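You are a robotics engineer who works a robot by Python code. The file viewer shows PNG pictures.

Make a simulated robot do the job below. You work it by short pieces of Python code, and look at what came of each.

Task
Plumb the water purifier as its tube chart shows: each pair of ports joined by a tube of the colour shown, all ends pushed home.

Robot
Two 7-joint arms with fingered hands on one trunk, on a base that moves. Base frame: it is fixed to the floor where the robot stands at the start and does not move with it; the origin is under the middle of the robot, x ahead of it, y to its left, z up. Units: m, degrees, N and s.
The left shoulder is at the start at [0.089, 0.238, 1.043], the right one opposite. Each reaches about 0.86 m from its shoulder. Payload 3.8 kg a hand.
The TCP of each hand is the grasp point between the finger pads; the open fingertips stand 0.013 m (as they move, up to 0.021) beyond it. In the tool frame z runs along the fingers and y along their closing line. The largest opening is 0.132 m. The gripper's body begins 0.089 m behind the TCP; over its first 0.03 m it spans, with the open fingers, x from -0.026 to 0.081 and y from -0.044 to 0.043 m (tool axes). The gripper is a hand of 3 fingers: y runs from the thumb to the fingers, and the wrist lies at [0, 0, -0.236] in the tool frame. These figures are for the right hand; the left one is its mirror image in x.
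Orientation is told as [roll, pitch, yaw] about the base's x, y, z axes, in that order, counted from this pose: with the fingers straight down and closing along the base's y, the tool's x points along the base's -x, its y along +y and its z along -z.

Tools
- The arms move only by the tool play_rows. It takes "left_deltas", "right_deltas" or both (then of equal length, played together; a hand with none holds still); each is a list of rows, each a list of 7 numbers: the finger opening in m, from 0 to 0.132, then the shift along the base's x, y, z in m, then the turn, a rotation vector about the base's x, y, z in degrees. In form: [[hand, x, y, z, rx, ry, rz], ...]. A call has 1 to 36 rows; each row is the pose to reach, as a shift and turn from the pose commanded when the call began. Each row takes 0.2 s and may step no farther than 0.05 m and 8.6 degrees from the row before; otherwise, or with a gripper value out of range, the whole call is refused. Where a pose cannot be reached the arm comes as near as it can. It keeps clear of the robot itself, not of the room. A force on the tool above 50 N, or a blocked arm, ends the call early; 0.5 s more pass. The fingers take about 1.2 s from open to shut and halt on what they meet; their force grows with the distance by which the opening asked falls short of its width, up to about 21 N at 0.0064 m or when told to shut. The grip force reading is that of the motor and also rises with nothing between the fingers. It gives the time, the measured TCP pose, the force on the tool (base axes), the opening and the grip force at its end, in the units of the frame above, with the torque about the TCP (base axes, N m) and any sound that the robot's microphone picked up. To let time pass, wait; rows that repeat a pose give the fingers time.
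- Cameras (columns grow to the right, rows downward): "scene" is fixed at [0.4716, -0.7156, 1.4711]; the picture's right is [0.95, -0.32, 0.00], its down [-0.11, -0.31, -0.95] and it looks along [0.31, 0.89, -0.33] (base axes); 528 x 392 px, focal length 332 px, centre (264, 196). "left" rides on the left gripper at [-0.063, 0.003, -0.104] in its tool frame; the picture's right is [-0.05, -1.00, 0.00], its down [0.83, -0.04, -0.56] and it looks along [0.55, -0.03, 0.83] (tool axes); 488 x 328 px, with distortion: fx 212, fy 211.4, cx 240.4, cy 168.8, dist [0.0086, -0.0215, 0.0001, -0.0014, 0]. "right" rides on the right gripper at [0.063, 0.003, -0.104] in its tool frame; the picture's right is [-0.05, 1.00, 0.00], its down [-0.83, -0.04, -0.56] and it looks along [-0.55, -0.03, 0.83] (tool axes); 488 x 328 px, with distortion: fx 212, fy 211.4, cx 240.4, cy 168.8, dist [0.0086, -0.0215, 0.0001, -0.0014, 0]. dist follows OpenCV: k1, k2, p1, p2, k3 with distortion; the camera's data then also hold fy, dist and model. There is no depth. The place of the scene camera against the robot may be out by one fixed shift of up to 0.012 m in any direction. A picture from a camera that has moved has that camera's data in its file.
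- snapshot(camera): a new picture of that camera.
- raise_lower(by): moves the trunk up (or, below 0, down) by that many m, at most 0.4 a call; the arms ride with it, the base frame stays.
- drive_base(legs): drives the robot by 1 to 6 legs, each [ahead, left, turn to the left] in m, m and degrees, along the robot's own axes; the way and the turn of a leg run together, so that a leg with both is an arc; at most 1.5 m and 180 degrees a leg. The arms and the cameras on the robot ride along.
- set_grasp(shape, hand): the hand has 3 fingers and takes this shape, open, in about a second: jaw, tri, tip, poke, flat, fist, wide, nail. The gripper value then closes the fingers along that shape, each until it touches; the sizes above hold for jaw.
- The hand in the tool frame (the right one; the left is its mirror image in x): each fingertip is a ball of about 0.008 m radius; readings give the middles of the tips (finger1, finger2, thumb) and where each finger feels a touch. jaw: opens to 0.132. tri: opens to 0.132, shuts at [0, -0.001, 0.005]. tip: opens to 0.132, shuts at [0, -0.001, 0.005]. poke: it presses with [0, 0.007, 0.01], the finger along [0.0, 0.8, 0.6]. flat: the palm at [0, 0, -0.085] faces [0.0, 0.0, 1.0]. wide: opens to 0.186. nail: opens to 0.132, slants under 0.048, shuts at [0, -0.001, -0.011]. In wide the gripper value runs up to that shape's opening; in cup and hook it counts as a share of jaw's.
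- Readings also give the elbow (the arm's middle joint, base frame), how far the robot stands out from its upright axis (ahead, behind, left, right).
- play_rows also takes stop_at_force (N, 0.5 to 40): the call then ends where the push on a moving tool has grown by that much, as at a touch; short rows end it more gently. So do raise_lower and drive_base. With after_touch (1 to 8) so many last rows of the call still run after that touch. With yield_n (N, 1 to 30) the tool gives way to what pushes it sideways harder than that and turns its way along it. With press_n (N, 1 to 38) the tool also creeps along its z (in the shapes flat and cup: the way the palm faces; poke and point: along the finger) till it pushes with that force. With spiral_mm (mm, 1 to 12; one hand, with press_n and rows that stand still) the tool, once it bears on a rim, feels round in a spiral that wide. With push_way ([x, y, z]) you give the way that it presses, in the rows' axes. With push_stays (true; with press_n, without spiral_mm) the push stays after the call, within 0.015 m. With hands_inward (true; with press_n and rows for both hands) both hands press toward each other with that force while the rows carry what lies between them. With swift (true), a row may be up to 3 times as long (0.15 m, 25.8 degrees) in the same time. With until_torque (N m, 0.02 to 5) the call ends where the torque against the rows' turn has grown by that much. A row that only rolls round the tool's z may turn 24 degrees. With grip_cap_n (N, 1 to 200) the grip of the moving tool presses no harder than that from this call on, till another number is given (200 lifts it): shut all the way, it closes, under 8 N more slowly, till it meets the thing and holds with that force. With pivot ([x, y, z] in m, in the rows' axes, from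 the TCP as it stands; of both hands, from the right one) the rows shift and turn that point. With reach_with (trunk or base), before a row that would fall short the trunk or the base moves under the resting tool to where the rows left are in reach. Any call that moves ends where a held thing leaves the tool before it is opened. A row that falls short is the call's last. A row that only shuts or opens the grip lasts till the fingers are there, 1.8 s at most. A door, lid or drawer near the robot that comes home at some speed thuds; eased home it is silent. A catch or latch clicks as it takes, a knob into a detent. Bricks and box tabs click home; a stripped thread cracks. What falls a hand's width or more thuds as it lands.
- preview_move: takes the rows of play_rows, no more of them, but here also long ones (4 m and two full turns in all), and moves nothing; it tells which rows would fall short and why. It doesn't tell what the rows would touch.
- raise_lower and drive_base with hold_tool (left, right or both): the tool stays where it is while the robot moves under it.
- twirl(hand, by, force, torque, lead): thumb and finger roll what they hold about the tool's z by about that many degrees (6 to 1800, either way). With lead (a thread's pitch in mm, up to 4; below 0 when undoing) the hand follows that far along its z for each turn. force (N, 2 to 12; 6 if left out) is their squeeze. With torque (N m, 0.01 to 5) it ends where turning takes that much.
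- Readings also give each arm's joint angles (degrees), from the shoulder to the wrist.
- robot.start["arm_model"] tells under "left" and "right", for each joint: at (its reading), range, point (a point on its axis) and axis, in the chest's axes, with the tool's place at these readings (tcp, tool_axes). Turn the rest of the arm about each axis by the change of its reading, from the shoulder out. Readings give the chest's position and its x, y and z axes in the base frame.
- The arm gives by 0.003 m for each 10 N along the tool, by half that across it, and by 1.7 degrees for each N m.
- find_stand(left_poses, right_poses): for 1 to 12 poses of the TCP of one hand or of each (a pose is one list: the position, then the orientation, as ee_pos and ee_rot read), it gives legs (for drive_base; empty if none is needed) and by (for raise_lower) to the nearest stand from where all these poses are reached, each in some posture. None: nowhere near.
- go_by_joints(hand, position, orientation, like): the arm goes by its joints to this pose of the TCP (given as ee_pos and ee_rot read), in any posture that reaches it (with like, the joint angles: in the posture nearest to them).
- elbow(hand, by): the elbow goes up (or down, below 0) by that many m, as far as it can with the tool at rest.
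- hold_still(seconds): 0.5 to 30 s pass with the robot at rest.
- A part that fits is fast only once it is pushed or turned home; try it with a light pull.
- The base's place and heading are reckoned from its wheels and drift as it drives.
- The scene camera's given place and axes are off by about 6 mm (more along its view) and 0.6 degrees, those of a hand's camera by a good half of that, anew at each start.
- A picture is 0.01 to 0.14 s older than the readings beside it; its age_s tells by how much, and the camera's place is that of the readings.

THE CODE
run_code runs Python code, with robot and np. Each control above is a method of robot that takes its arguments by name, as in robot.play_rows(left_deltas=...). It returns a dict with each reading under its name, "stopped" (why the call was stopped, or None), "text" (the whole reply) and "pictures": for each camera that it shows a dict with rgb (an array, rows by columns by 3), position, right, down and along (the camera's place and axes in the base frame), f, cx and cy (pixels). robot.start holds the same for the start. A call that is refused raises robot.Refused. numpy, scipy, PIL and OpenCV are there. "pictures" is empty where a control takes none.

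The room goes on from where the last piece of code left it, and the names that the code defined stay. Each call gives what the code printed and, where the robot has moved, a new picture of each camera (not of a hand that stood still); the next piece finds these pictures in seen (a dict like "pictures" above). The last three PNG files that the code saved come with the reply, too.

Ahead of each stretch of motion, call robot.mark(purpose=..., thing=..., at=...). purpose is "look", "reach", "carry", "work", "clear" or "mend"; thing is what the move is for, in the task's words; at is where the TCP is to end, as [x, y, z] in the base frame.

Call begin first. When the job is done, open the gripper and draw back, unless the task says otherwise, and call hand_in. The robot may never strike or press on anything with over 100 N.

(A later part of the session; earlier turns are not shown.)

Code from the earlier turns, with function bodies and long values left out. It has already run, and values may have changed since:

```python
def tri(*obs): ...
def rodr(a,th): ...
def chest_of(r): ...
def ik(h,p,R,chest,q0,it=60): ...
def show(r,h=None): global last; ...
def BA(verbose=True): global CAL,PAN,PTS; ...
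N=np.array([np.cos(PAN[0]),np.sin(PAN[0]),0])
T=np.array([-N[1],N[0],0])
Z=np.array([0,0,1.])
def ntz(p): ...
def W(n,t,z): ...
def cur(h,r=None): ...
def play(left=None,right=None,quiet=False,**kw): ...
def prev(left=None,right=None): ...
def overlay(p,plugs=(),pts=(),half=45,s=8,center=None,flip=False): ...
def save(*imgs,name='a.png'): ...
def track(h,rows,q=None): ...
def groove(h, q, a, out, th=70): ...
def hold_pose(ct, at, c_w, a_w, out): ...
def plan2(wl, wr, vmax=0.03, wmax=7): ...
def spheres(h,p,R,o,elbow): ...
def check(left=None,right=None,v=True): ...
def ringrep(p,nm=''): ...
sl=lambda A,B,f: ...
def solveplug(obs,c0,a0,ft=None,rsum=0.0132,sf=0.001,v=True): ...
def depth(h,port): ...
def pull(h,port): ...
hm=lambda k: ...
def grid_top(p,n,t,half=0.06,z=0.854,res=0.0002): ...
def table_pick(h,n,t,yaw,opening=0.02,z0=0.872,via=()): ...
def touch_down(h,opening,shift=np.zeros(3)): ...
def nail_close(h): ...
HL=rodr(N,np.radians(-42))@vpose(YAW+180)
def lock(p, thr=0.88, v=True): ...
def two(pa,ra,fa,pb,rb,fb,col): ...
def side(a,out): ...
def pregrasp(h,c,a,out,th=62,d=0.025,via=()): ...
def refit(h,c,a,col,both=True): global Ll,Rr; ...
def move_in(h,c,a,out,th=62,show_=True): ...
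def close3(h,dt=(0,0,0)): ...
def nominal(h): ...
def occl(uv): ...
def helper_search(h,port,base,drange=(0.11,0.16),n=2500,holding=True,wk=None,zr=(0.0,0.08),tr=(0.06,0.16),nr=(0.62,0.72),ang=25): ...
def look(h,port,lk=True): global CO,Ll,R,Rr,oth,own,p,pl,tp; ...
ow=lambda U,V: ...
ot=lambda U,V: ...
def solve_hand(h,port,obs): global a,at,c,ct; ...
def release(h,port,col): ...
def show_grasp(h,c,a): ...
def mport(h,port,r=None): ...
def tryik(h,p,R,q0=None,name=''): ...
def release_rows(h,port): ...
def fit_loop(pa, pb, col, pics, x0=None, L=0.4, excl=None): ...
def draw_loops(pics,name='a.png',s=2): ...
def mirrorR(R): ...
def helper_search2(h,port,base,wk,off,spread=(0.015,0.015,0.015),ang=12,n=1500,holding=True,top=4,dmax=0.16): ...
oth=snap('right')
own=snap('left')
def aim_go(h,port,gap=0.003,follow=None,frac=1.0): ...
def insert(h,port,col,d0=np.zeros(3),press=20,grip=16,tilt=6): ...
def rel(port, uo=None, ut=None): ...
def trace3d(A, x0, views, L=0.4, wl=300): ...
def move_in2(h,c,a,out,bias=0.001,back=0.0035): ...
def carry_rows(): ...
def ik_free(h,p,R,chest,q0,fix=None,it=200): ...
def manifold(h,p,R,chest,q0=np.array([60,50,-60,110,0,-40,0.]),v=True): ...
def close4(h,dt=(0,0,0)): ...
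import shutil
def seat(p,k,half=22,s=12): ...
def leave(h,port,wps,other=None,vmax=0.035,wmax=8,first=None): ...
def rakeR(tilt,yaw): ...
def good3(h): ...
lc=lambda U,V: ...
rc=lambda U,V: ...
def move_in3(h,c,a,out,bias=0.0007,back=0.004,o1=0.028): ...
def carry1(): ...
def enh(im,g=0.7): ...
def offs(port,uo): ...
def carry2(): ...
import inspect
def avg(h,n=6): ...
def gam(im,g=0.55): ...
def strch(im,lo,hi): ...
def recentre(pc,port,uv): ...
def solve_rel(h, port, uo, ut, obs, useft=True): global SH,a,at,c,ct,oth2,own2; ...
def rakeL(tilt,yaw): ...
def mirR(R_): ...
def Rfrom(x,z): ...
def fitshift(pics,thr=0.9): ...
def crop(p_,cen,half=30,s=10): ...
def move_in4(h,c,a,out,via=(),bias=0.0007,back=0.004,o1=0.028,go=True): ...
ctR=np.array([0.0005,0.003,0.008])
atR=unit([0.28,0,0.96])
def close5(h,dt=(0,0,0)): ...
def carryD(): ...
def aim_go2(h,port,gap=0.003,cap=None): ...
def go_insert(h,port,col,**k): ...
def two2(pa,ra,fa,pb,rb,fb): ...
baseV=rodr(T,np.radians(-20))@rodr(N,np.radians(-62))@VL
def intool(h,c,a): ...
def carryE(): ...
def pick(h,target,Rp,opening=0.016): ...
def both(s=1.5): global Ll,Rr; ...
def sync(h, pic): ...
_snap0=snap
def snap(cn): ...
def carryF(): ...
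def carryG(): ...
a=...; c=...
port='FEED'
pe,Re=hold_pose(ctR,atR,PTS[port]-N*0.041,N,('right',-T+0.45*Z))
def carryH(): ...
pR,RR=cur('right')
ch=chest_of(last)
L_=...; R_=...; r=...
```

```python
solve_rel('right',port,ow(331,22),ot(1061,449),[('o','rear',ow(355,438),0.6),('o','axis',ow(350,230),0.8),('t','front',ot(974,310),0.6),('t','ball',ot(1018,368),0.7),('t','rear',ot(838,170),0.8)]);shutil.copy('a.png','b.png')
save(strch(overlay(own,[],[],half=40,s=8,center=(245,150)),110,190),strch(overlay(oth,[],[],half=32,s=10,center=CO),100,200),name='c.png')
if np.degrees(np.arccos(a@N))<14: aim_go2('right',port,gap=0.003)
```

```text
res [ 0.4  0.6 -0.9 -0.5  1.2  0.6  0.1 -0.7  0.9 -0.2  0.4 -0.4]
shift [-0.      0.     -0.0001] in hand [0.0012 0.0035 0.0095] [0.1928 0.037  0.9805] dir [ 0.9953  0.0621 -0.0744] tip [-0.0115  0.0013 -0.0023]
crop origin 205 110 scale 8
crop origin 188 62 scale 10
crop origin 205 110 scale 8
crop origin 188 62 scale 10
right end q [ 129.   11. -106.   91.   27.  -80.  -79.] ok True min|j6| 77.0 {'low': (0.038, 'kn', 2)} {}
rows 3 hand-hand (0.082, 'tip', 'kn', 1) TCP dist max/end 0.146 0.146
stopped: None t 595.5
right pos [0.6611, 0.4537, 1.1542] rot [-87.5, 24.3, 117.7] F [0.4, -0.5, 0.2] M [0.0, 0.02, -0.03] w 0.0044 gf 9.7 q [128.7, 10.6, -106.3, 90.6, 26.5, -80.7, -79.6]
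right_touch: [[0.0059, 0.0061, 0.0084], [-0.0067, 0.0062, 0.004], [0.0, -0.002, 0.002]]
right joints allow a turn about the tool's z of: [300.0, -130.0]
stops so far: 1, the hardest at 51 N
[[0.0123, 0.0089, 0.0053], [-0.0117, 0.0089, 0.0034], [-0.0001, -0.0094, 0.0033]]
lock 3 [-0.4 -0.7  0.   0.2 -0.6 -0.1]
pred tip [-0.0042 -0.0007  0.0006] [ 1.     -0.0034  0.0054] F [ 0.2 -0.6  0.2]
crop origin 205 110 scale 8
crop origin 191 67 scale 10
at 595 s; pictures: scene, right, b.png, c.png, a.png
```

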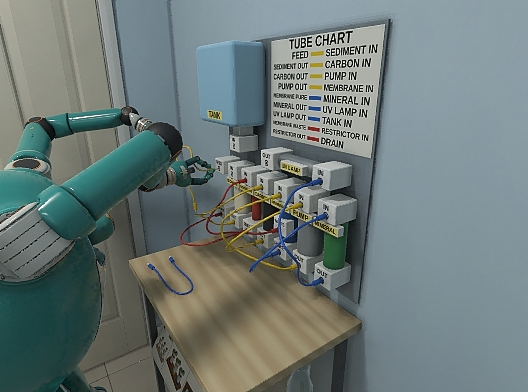

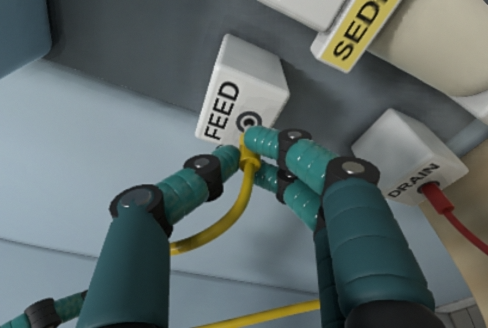

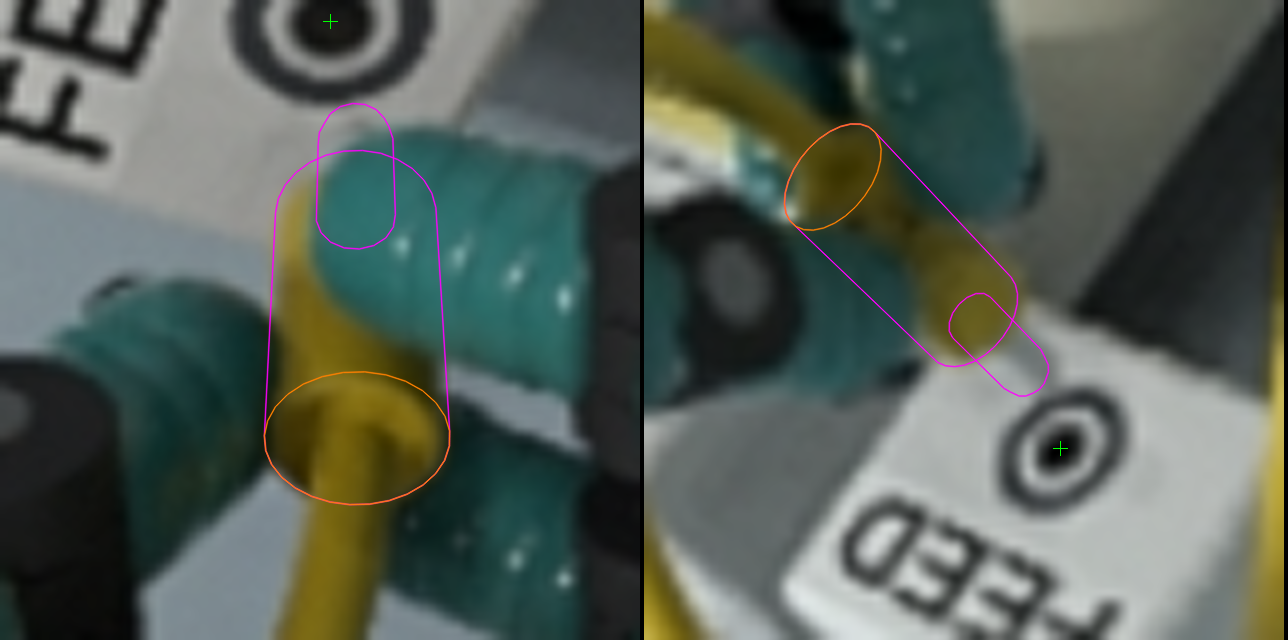

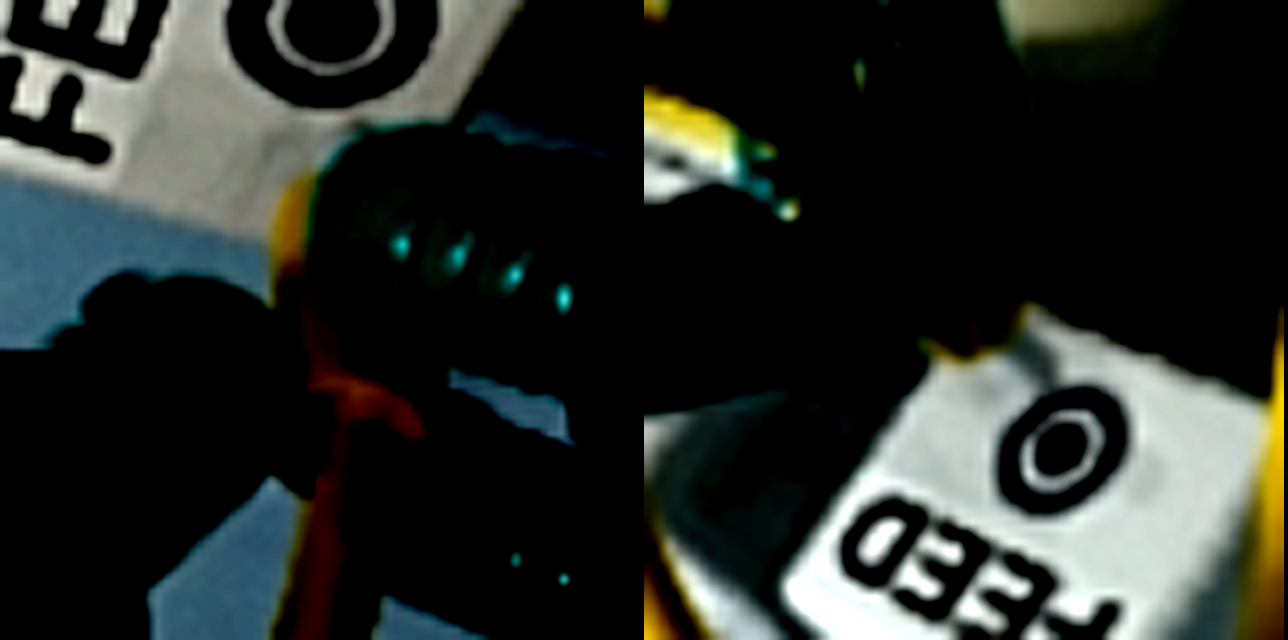

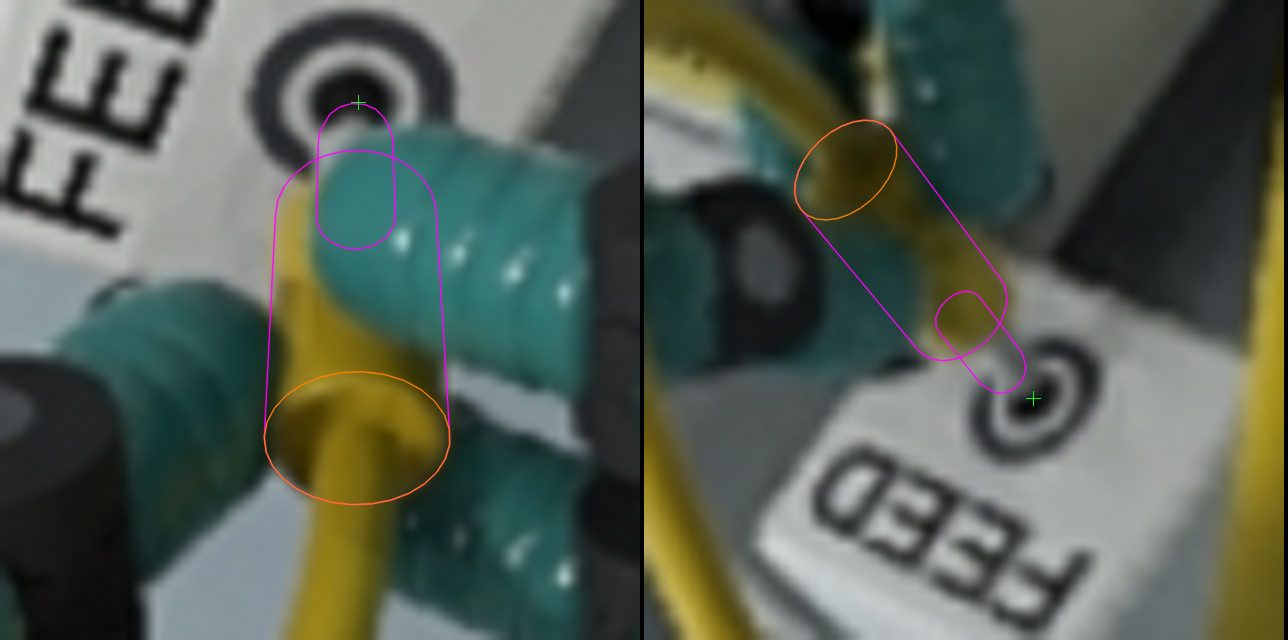

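```python
solve_rel('right',port,ow(353,99),ot(1034,399),[('o','rear',ow(355,438),0.6),('o','ball',ow(352,149),0.5),('t','front',ot(968,310),0.6),('t','ball',ot(1005,367),0.6),('t','rear',ot(845,170),0.8)]);shutil.copy('a.png','b.png')
go_insert('right',port,'yellow',press=20,grip=16,tilt=2)
```

```text
res [-0.  -0.1 -0.  -0.  -0.6  0.3  0.5 -0.3  0.2 -0.4 -0.  -0.2 -0.5]
shift [-0.0002  0.0001 -0.0006] in hand [0.001  0.0033 0.0096] [0.1665 0.0322 0.9855] dir [ 0.9997  0.0229 -0.0013] tip [-0.0043  0.0003 -0.    ]
crop origin 205 110 scale 8
crop origin 191 67 scale 10
d0 [-0.     -0.0003  0.    ]
stopped: stopped in row 5 (right hand): the force on the tool changed by as much as was asked; the commanded pose now lies on the row's line, as far along as the tool got t 597.0
right pos [0.6723, 0.458, 1.1545] rot [-87.4, 24.2, 117.8] F [1.8, -0.9, 0.0] M [-0.02, 0.0, -0.08] w 0.0048 gf 9.7 q [128.1, 10.7, -106.5, 88.8, 26.1, -78.9, -80.1]
right_touch: [[0.0069, 0.0067, 0.0102], [-0.0064, 0.0058, 0.0047], [0.0001, -0.0015, 0.0031]]
right joints allow a turn about the tool's z of: [300.0, -130.0]
stops so far: 1, the hardest at 51 N
stopped in row 5 (right hand): the force on the tool changed by as much as was asked; the commanded pose now lies on the row's line, as far along as the tool got
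depth [0.008  0.0025 0.0012] [[0.012, 0.0094, 0.0031], [-0.0117, 0.0089, 0.0034], [-0.0001, -0.0094, 0.0033]]
F [ 1.5 -1.4  0. ] Mport [-0.014  0.012 -0.039]
stopped: None t 599.0
right pos [0.6799, 0.4597, 1.1541] rot [-87.5, 24.2, 116.1] F [-15.4, -11.2, 1.1] M [-0.09, 0.09, -0.18] w 0.0051 gf 16.0 q [127.1, 9.3, -106.5, 84.7, 26.8, -78.1, -81.4]
left_mean force: [-0.47, -0.08, -0.46]
right_mean force: [-15.7, -10.96, 1.07]
right_touch: [[0.0067, 0.006, 0.0107], [-0.0073, 0.0052, 0.0027], [0.0003, -0.0029, 0.0023]]
right joints allow a turn about the tool's z of: [310.0, -120.0]
heard: snap
stops so far: 1, the hardest at 51 N
depth [0.0157 0.001  0.0008] [[0.012, 0.0094, 0.0031], [-0.0117, 0.0073, 0.0036], [0.0003, -0.0075, 0.0033]]
F [-17.9  -6.6   1.1] Mport [-0.035  0.07   0.017]
stopped: None t 600.2
right pos [0.6782, 0.4601, 1.1536] rot [-87.7, 24.0, 115.8] F [6.8, 0.4, -1.3] M [0.02, 0.0, -0.05] w 0.0042 gf 12.1 q [127.5, 9.5, -106.3, 86.1, 26.8, -79.6, -81.0]
left_mean force: [-0.5, 0.16, -0.16]
right_mean force: [-0.64, -1.75, 0.89]
right_touch: [[0.0066, 0.0069, 0.0089], [-0.007, 0.0056, 0.0039], [0.0001, -0.0017, 0.0034]]
right joints allow a turn about the tool's z of: [300.0, -130.0]
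stops so far: 1, the hardest at 51 N
pulled: depth [0.0142 0.0017 0.0004] F [ 6.7 -1.5 -1.3]
True
lock 2 [-0.3 -0.5  0.1  0.2 -0.6  0. ]
pred tip [ 0.013  -0.0006  0.0009] [ 1.     -0.0087  0.0016] F [ 6.7 -1.5 -1.3]
crop origin 205 110 scale 8
crop origin 197 75 scale 10
at 600 s; pictures: scene, right, b.png, a.png
```

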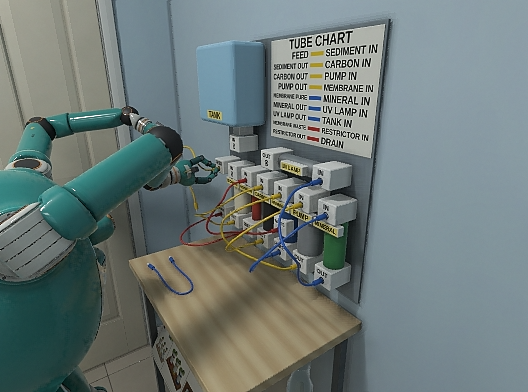

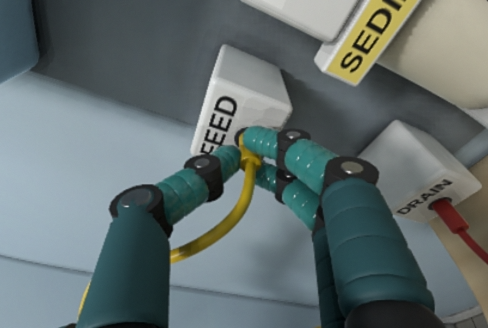

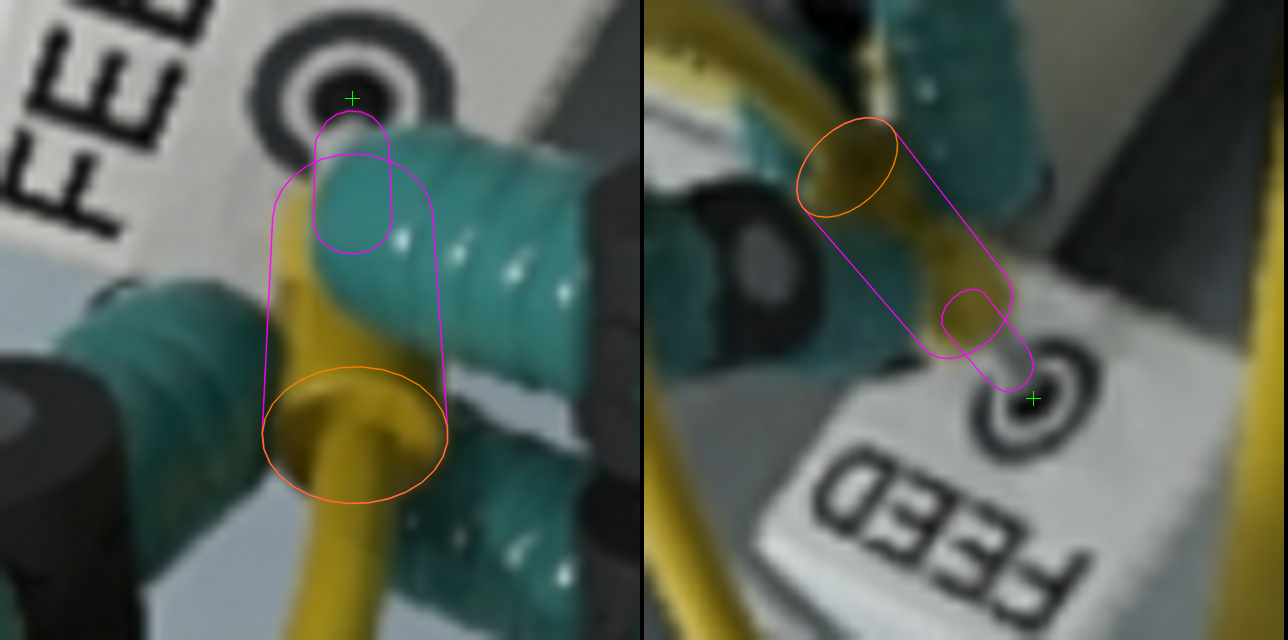

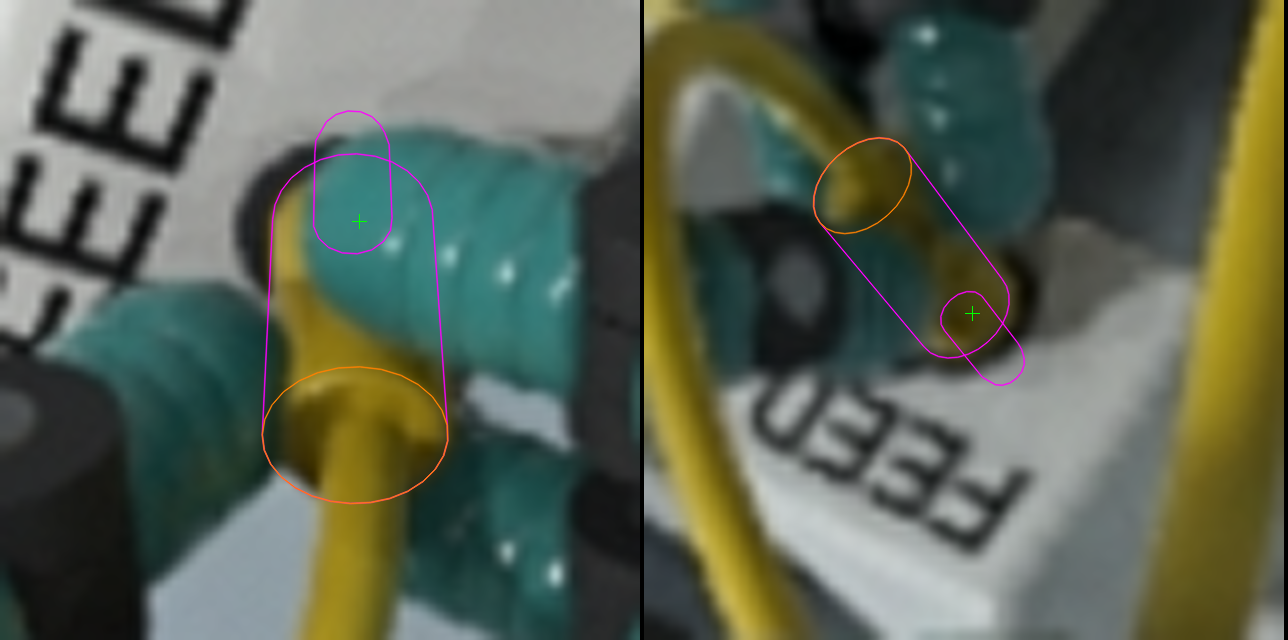

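```python
pL,RL=cur('left');pR,RR=cur('right');ch=chest_of(last)
Rh=rodr(T,np.radians(-5))@HL;ph=W(0.635,0.28,1.245);o2=-T-0.45*N
pg,Rg=groove('right',W(0.595,0.29,1.05),-Z,o2,th=58);pw=pg+side(-Z,o2)*0.075+Z*0.005
q=tryik('right',pg,Rg)
wr=[(W(0.68,0.20,1.15),sl(RR,Rg,0.25),0.03),(W(0.60,0.20,1.10),sl(RR,Rg,0.7),0.03),(pw,Rg,0.03)]
wl=[(pL,RL,0),(W(0.685,0.365,1.22),sl(RL,Rh,0.25),0),(W(0.65,0.32,1.24),sl(RL,Rh,0.7),0),(ph,Rh,0)]
rows=leave('right',port,wr,wl);check(**rows);r=prev(**rows)
if 'every row' in r['text']:
    robot.mark(purpose='reach',thing='other end of the yellow tube',at=pw.tolist());r=play(**rows)
```

```text
right True [102.  19. -64.  96.  76. -71. -56.] margin 42.0 elbow [ 0.56 -0.12  1.21] wrist dist 0.461
sleeve in tool [0.0006 0.004  0.0107]
left end q [112.  88. -74.  94. 144. -80. -55.] ok True min|j6| 47.0 {} {}
right end q [101.  31. -65. 113.  78. -71. -49.] ok True min|j6| 71.0 {'low': (0.023, 'kn', 0)} {'low': (0.011, 'tip', 0)}
rows 17 hand-hand (0.081, 'tip', 'kn', 1) TCP dist max/end 0.208 0.208
17 rows: every row is in reach
left fingertips at the last pose, as now bent (base frame): [[0.521, 0.444, 1.254], [0.545, 0.448, 1.256], [0.53, 0.459, 1.245]]
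right fingertips at the last pose, as now bent (base frame): [[0.471, 0.36, 1.048], [0.473, 0.38, 1.06], [0.489, 0.366, 1.056]]
stopped: None t 604.5
left pos [0.5353, 0.4433, 1.2443] rot [42.1, 5.1, -164.4] F [-0.8, 0.3, 0.5] M [-0.01, 0.0, 0.0] w 0.0 gf 6.3 q [111.8, 88.2, -74.2, 94.0, 144.2, -80.0, -55.6]
right pos [0.4804, 0.3665, 1.0576] rot [-0.2, -31.9, 81.7] F [-0.7, -0.4, 0.6] M [-0.04, -0.01, 0.0] w 0.0299 gf 0.0 q [101.2, 30.3, -65.0, 112.7, 77.4, -71.4, -49.3]
left joints allow a turn about the tool's z of: [120.0, -240.0]
right joints allow a turn about the tool's z of: [240.0, -120.0]
stops so far: 1, the hardest at 51 N
at 605 s; pictures: scene, right, left
```

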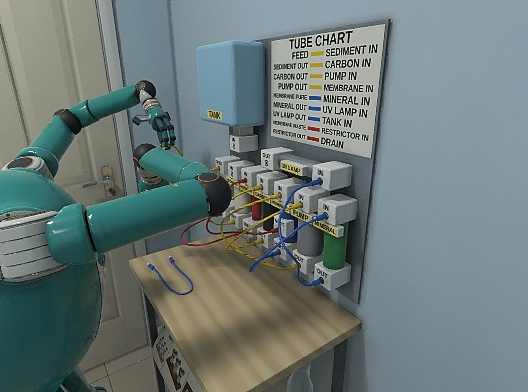

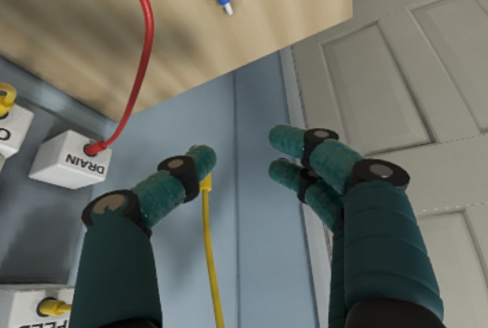

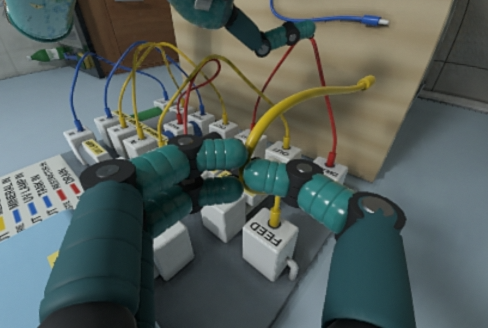

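```python
both()
```

```text
at 605 s; pictures: a.png
```

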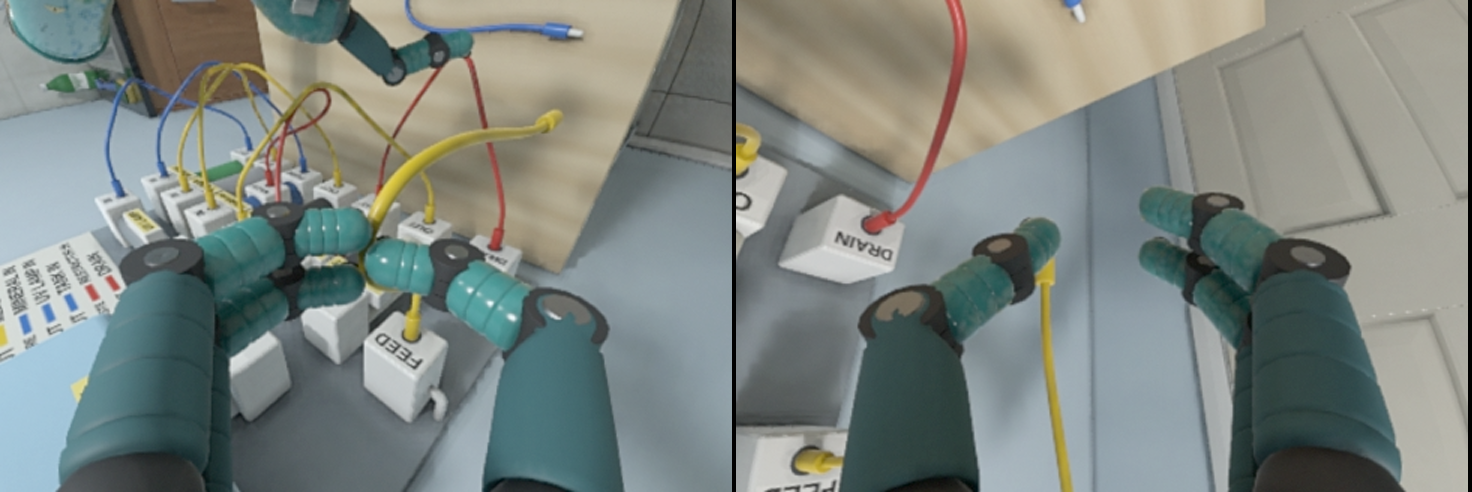

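```python
Ll=snap('left');Rr=snap('right');save(enh(crop(Ll,(366,82),20,15)),enh(crop(Rr,(206,185),30,10)))
```

```text
crop origin 346 62 scale 15
crop origin 176 155 scale 10
at 605 s; pictures: a.png
```

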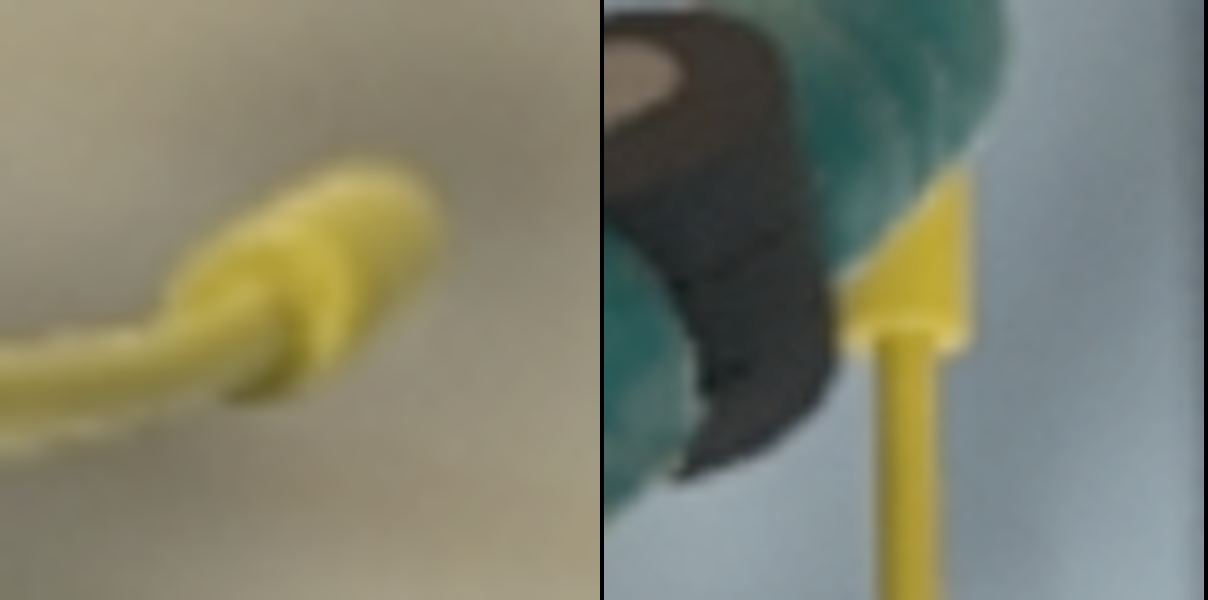

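```python
r_=tri((Ll,(363.2,82.8)),(Rr,(206.2,188.5)))[0]
c,a=solveplug([(Ll,'rear',(363.2,82.8),0.5),(Ll,'front',(370.2,77.6),0.7),(Rr,'rear',(206.2,188.5),0.5),(Rr,'axis',(206.5,172),0.5)],r_-Z*0.013,-Z);print(ntz(c),ntz(a))
save(overlay(Ll,[(c,a)],half=25,s=10),overlay(Rr,[(c,a)],half=25,s=10),name='b.png')
port='SED_IN';ch=chest_of(last)
for nm,p_ in (('L',Ll),('R',Rr)): ringrep(p_,nm)
PTS['SED_IN']=PTS['SED_OUT']*1;PTS['SED_IN'][2]=PTS['FEED'][2];print(ntz(PTS['SED_IN']))
PTS['SED_IN']=W(PTS['SED_IN']@N,0.160,1.150)
pe,Re=hold_pose(ctR,atR,PTS[port]-N*0.041,N,('right',-T+0.9*Z));tryik('right',pe,Re)
wk=spheres('right',pe,Re,0,pe+Re@[0,0,-0.236])
hs=helper_search2('left',port,baseV,wk,(-0.07,0.165,0.06),holding=False,spread=(0.02,0.02,0.015))
if abs(a@Z)>0.9: move_in4('right',c,a,o2)
```

```text
res [ 0.6 -0.6  0.  -0.  -0.8  0.3  0. ]
[0.632  0.2849 1.0314] [-0.0123 -0.0184 -0.9998]
crop origin 341 54 scale 10
crop origin 181 151 scale 10


[0.8007 0.1614 1.1503]
 right True [ 125.   31. -102.  111.   27.  -79. -102.] margin 33.0 elbow [ 0.52 -0.15  1.34] wrist dist 0.4
helper [0.75  0.317 1.222] z [ 0.21 -0.83 -0.52] x [0.95 0.05 0.3 ] clear 33 view 68 [[216.0, 65.0], [221.0, 84.0], [225.0, 102.0]] [ 99.  81. -72.  73. 153. -72. -84.]
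helper [0.746 0.306 1.219] z [ 0.23 -0.83 -0.51] x [ 0.9  -0.02  0.44] clear 28 view 66 [[216.0, 72.0], [223.0, 89.0], [231.0, 107.0]] [ 97.  83. -71.  78. 152. -68. -91.]
helper [0.744 0.321 1.211] z [ 0.26 -0.83 -0.49] x [0.93 0.09 0.36] clear 35 view 65 [[208.0, 65.0], [213.0, 82.0], [219.0, 100.0]] [ 96.  86. -72.  80. 154. -65. -86.]
helper [0.749 0.322 1.219] z [ 0.21 -0.82 -0.54] x [ 0.92 -0.02  0.39] clear 30 view 68 [[206.0, 70.0], [213.0, 88.0], [220.0, 105.0]] [ 98.  82. -72.  74. 151. -72. -89.]
right end q [102.  19. -67.  89.  80. -68. -64.] ok True min|j6| 68.0 {} {}
rows 7 hand-hand (0.044, 'tip', 'body', 6) TCP dist max/end 0.208 0.206
7 rows: every row is in reach
right fingertips at the last pose, as now bent (base frame): [[0.509, 0.44, 1.028], [0.512, 0.46, 1.04], [0.557, 0.443, 1.035]]
stopped: None t 606.9
right pos [0.5336, 0.4459, 1.0394] rot [0.1, -30.9, 81.7] F [0.3, 0.3, -0.1] M [0.02, -0.04, 0.01] w 0.0184 gf 0.0 q [101.9, 19.2, -67.0, 88.0, 79.0, -68.0, -64.1]
right joints allow a turn about the tool's z of: [270.0, -110.0]
stops so far: 1, the hardest at 51 N
plug in tool [0.0049 0.0036 0.0067] [ 0.5472 -0.0297  0.8364] axis at tips [0.0034 0.0037] s -0.0026 0.362
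crop origin 200 105 scale 6
crop origin 339 52 scale 10
at 607 s; pictures: scene, right, b.png, a.png
```

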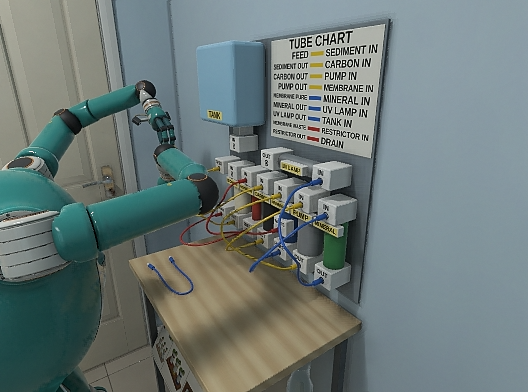

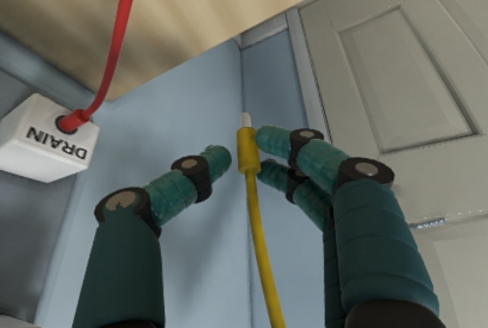

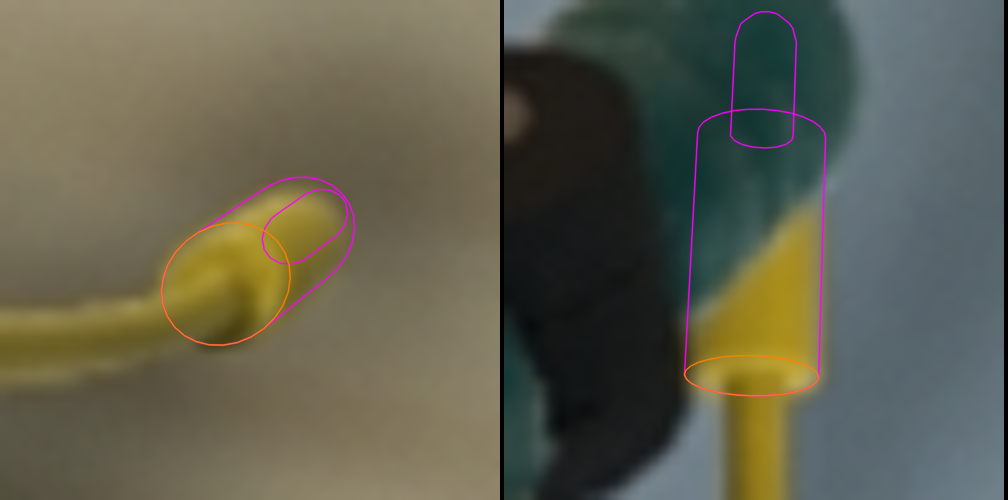

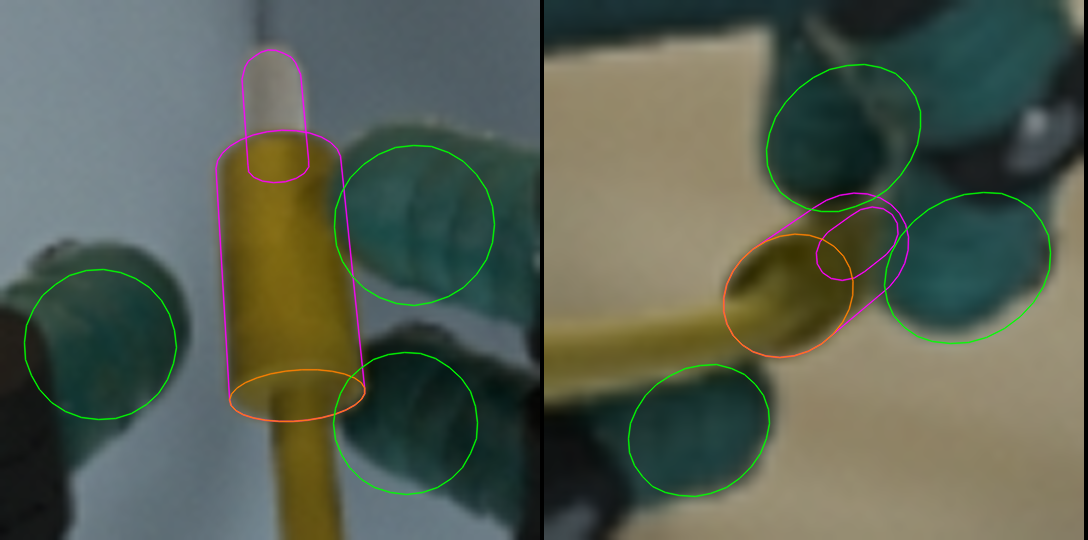

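```python
sync('right',_snap0('right'));show_grasp('right',c,a)
hsr=hs[0]
def carryI():
    pL,RL=cur('left');pR,RR=cur('right')
    wr=[(pR,RR,0),(pR+W(-0.01,-0.015,0.015),sl(RR,Re,0.06),0),(W(0.63,0.215,1.10),sl(RR,Re,0.45),0),(W(0.67,0.17,1.15),sl(RR,Re,0.88),0),(pe-N*0.04,Re,0),(pe,Re,0)]
    wl=[(pL-RL[:,2]*0.004,RL,0.032),(pL-RL[:,2]*0.04,RL,0.032),(W(0.66,0.35,1.275),sl(RL,hsr[1],0.3),0.02),(W(0.71,0.365,1.25),sl(RL,hsr[1],0.7),0.0),(hsr[0]+W(-0.01,0.025,0.008),hsr[1],0.0),(hsr[0],hsr[1],0.0)]
    L_,R_=plan2(wl,wr,vmax=0.035,wmax=8)
    L_=[[0.03,0,0,0,0,0,0]]+[[max(r[0],0.03) if i<2 else r[0]]+r[1:] for i,r in enumerate(L_)];R_=[[0,0,0,0,0,0,0]]+[[0]+r[1:] for r in R_]
    return L_,R_
L_,R_=carryI();check(L_,R_);r=prev(L_,R_)
```

```text
sync right [-2.6 -3.2 -0.5] 0.1
plug in tool [0.0049 0.0036 0.0068] [ 0.5474 -0.0322  0.8363] axis at tips [0.0034 0.0037] s -0.0027 0.359
crop origin 200 105 scale 6
crop origin 339 52 scale 10
left end q [ 99.  81. -73.  73. 153. -72. -84.] ok True min|j6| 72.0 {} {}
right end q [ 128.   30. -105.  111.   28.  -78.  -99.] ok True min|j6| 68.0 {} {}
rows 18 hand-hand (0.04, 'tip', 'body', 0) TCP dist max/end 0.22 0.171
18 rows: every row is in reach
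left fingertips at the last pose, as now bent (base frame): [[0.62, 0.512, 1.227], [0.642, 0.518, 1.233], [0.631, 0.525, 1.218]]
right fingertips at the last pose, as now bent (base frame): [[0.691, 0.344, 1.148], [0.68, 0.358, 1.132], [0.678, 0.37, 1.164]]
at 607 s; pictures: scene, a.png
```

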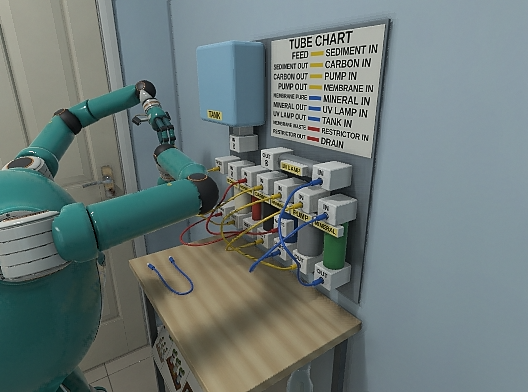

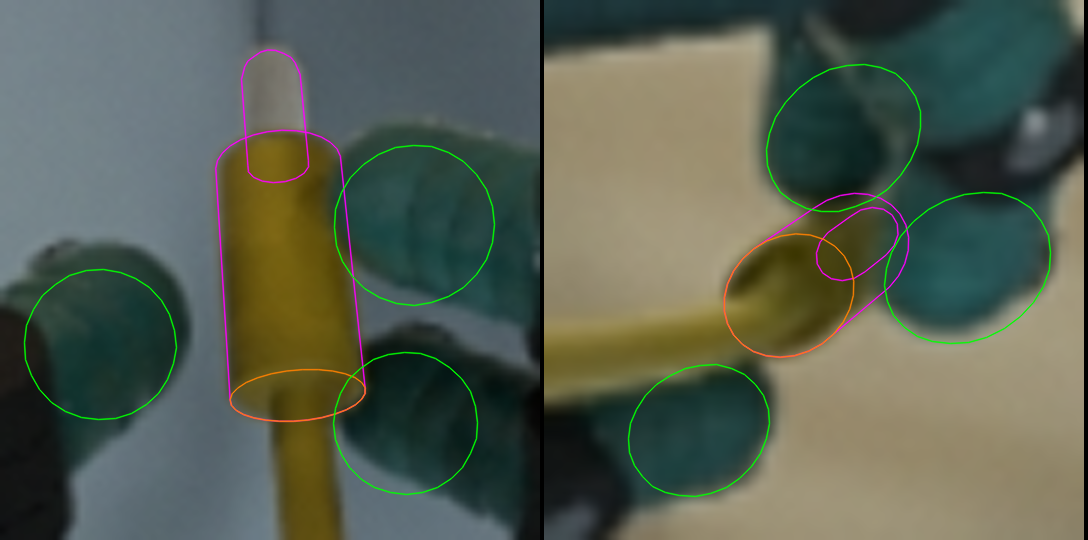

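```python
src=inspect.getsource(sync).replace('<4 and','<8 and');exec(src)
show_grasp('right',c,a)
```

```text
plug in tool [0.0012 0.0025 0.0083] [ 0.5485 -0.0307  0.8356] axis at tips [-0.0014  0.0026] s -0.0046 0.339
crop origin 200 105 scale 6
crop origin 339 52 scale 10
at 607 s; pictures: a.png
```

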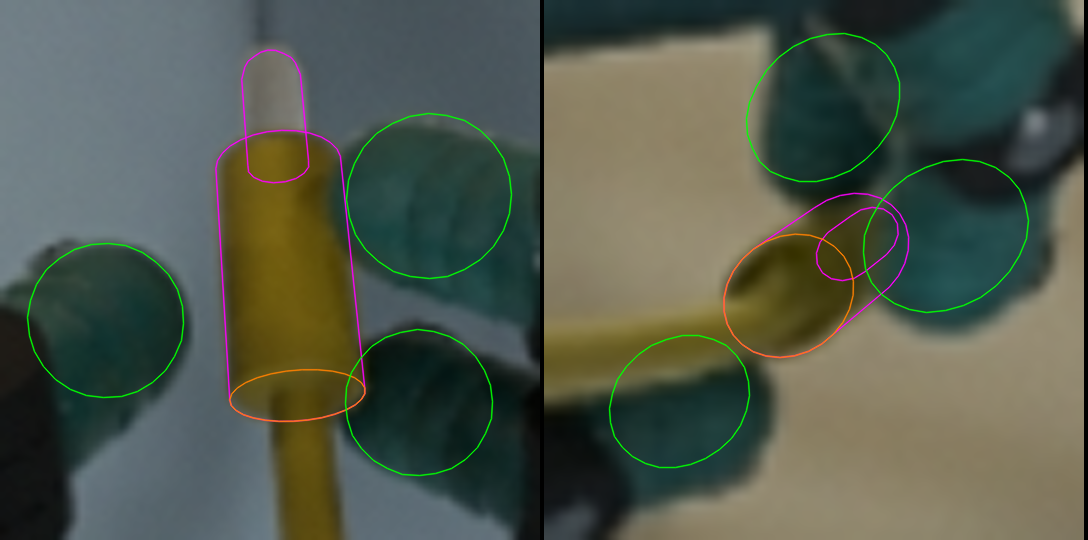

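```python
close5('right',(0.0015,0.001,0))
if good3('right'):
    L_,R_=carryI();r=prev(L_,R_)
    if 'every row' in r['text']:
        robot.mark(purpose='carry',thing='yellow tube to SEDIMENT IN',at=pe.tolist());r=play(L_,R_);print(r['right_fingertips']);ct,at=ctR,atR;shutil.copy('a.png','b.png');look('right',port)
```

```text
stopped: None t 608.7
right pos [0.5319, 0.4424, 1.038] rot [0.1, -30.9, 81.7] F [-0.8, 0.2, -0.1] M [-0.03, -0.04, -0.02] w 0.0082 gf 10.2 q [101.8, 19.2, -67.1, 88.4, 78.8, -68.0, -63.7]
left_mean force: [-0.76, -0.01, 0.56]
right_mean force: [0.01, 0.0, -0.1]
right_touch: [[0.0072, 0.0057, 0.009], [-0.0073, 0.0069, 0.0025], [0.0001, -0.0034, 0.0041]]
right joints allow a turn about the tool's z of: [270.0, -110.0]
stops so far: 1, the hardest at 51 N
[[0.0116, 0.0095, 0.0037], [-0.0126, 0.0099, 0.0043], [0.0, -0.0093, 0.0026]]
crop origin 201 111 scale 7
grasp ok True
18 rows: every row is in reach
left fingertips at the last pose, as now bent (base frame): [[0.619, 0.512, 1.228], [0.641, 0.518, 1.234], [0.63, 0.525, 1.219]]
right fingertips at the last pose, as now bent (base frame): [[0.69, 0.349, 1.154], [0.679, 0.363, 1.138], [0.68, 0.368, 1.161]]
stopped: None t 613.6
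left pos [0.6336, 0.508, 1.2224] rot [57.0, 17.5, -161.2] F [0.0, 0.5, -0.1] M [0.01, 0.0, -0.02] w 0.0 gf 6.1 q [95.2, 80.6, -66.6, 73.6, 150.0, -73.2, -81.6]
right pos [0.6806, 0.3587, 1.1542] rot [-75.8, 40.0, 127.2] F [0.4, 1.3, -0.3] M [-0.04, -0.02, 0.01] w 0.0063 gf 10.5 q [128.7, 29.9, -105.2, 110.8, 28.2, -77.3, -98.5]
right_touch: [[0.0072, 0.0061, 0.0074], [-0.0073, 0.0062, 0.0019], [0.0003, -0.005, 0.0039]]
left joints allow a turn about the tool's z of: [100.0, -260.0]
right joints allow a turn about the tool's z of: [310.0, -120.0]
stops so far: 1, the hardest at 51 N
[[0.0116, 0.0081, 0.0051], [-0.0126, 0.0096, 0.0053], [0.0, -0.0093, 0.0026]]
ring seen off by [ 0.6 -0.2]
lock 2 [-0.5 -0.1 -0.2  0.4 -0.1  0.6]
pred tip [-0.0146 -0.0029  0.0009] [ 1.     -0.003  -0.0012] F [ 0.7  1.1 -0.3]
crop origin 205 110 scale 8
crop origin 188 52 scale 10
at 614 s; pictures: scene, right, left, b.png, a.png
```

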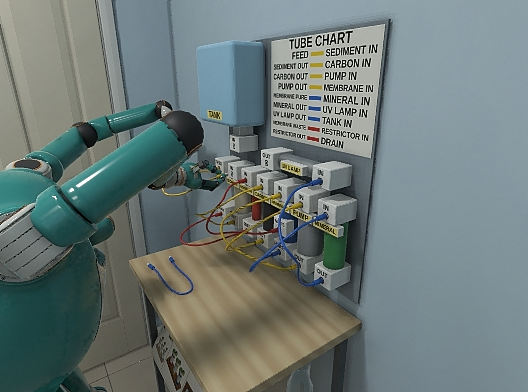

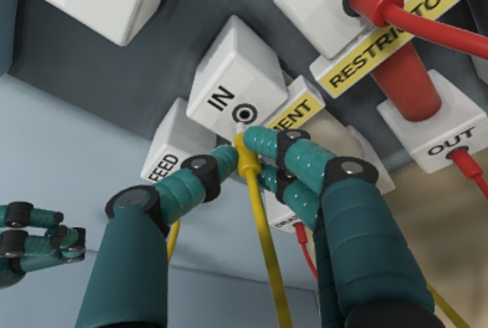

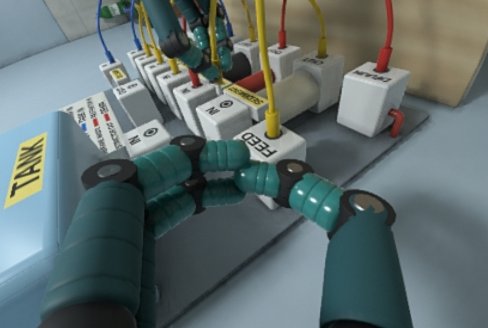

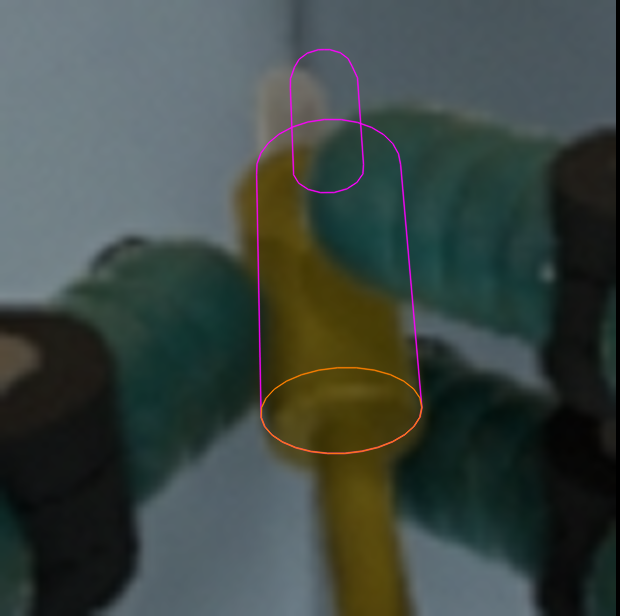

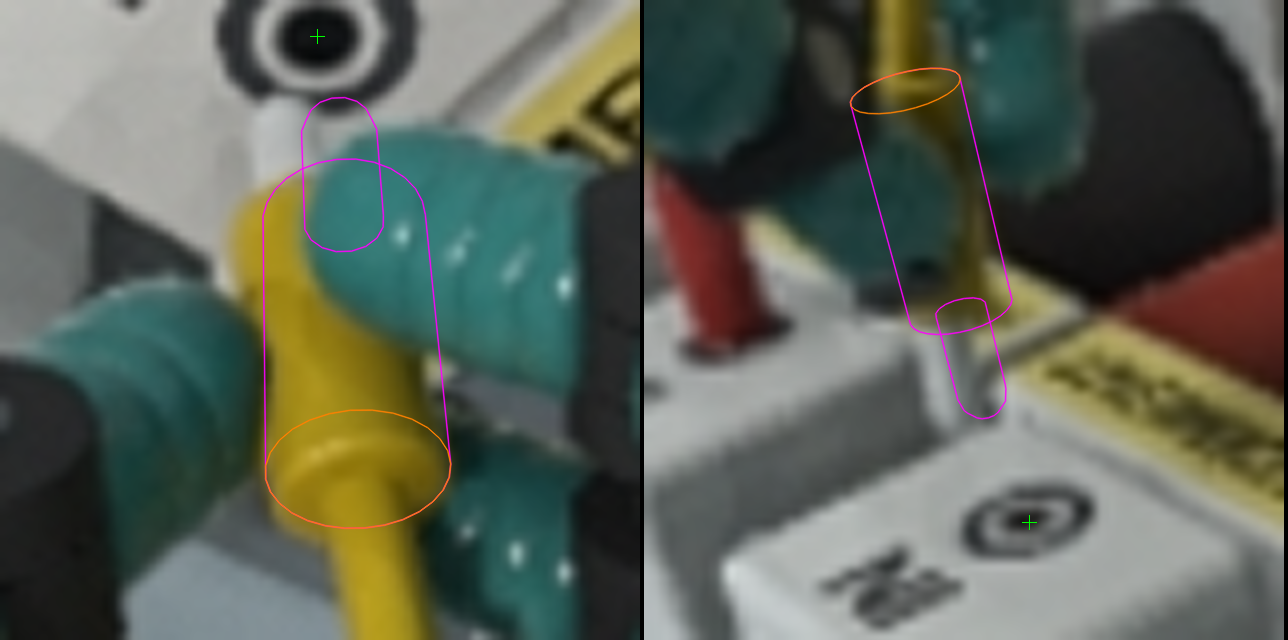

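```python
solve_rel('right',port,ow(318,37),ot(1029,521),[('o','rear',ow(358,490),0.6),('o','ball',ow(290,135),0.5),('t','front',ot(937,318),0.8),('t','ball',ot(952,402),0.6),('t','rear',ot(905,100),1.0)]);shutil.copy('a.png','b.png')
if np.degrees(np.arccos(a@N))<14: aim_go2('right',port,gap=0.003)
```

```text
res [-0.1 -0.4 -0.4 -0.8  1.  -0.7  0.9 -0.4  0.5 -1.8  0.1  0.2 -1.3]
shift [ 0. -0. -0.] in hand [0.0001 0.0015 0.0073] [ 0.343  -0.1123  0.9326] dir [0.9916 0.0213 0.1279] tip [-0.0156 -0.0012  0.0054]
crop origin 205 110 scale 8
crop origin 188 52 scale 10
right end q [ 129.   31. -103.  107.   38.  -71. -104.] ok True min|j6| 71.0 {'low': (0.037, 'kn', 3)} {}
rows 4 hand-hand (0.106, 'tip', 'kn', 2) TCP dist max/end 0.172 0.172
stopped: None t 614.9
right pos [0.6908, 0.3666, 1.1525] rot [-67.5, 37.1, 131.4] F [0.9, 0.1, 0.6] M [-0.02, 0.03, 0.02] w 0.0048 gf 10.4 q [129.2, 30.9, -102.7, 106.2, 37.4, -71.1, -104.0]
right_touch: [[0.0066, 0.0055, 0.0096], [-0.0074, 0.0057, 0.0022], [-0.0009, -0.0045, 0.0037]]
right joints allow a turn about the tool's z of: [330.0, -110.0]
stops so far: 1, the hardest at 51 N
[[0.0116, 0.0081, 0.0051], [-0.0126, 0.0096, 0.0053], [0.0, -0.0093, 0.0026]]
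lock 1 [-0.3 -0.3 -0.2  0.5 -0.   0.2]
pred tip [-0.0034  0.0017 -0.0006] [1.     0.0045 0.0044] F [ 0.9 -0.1  0.6]
crop origin 205 110 scale 8
crop origin 193 61 scale 10
at 615 s; pictures: scene, right, b.png, a.png
```

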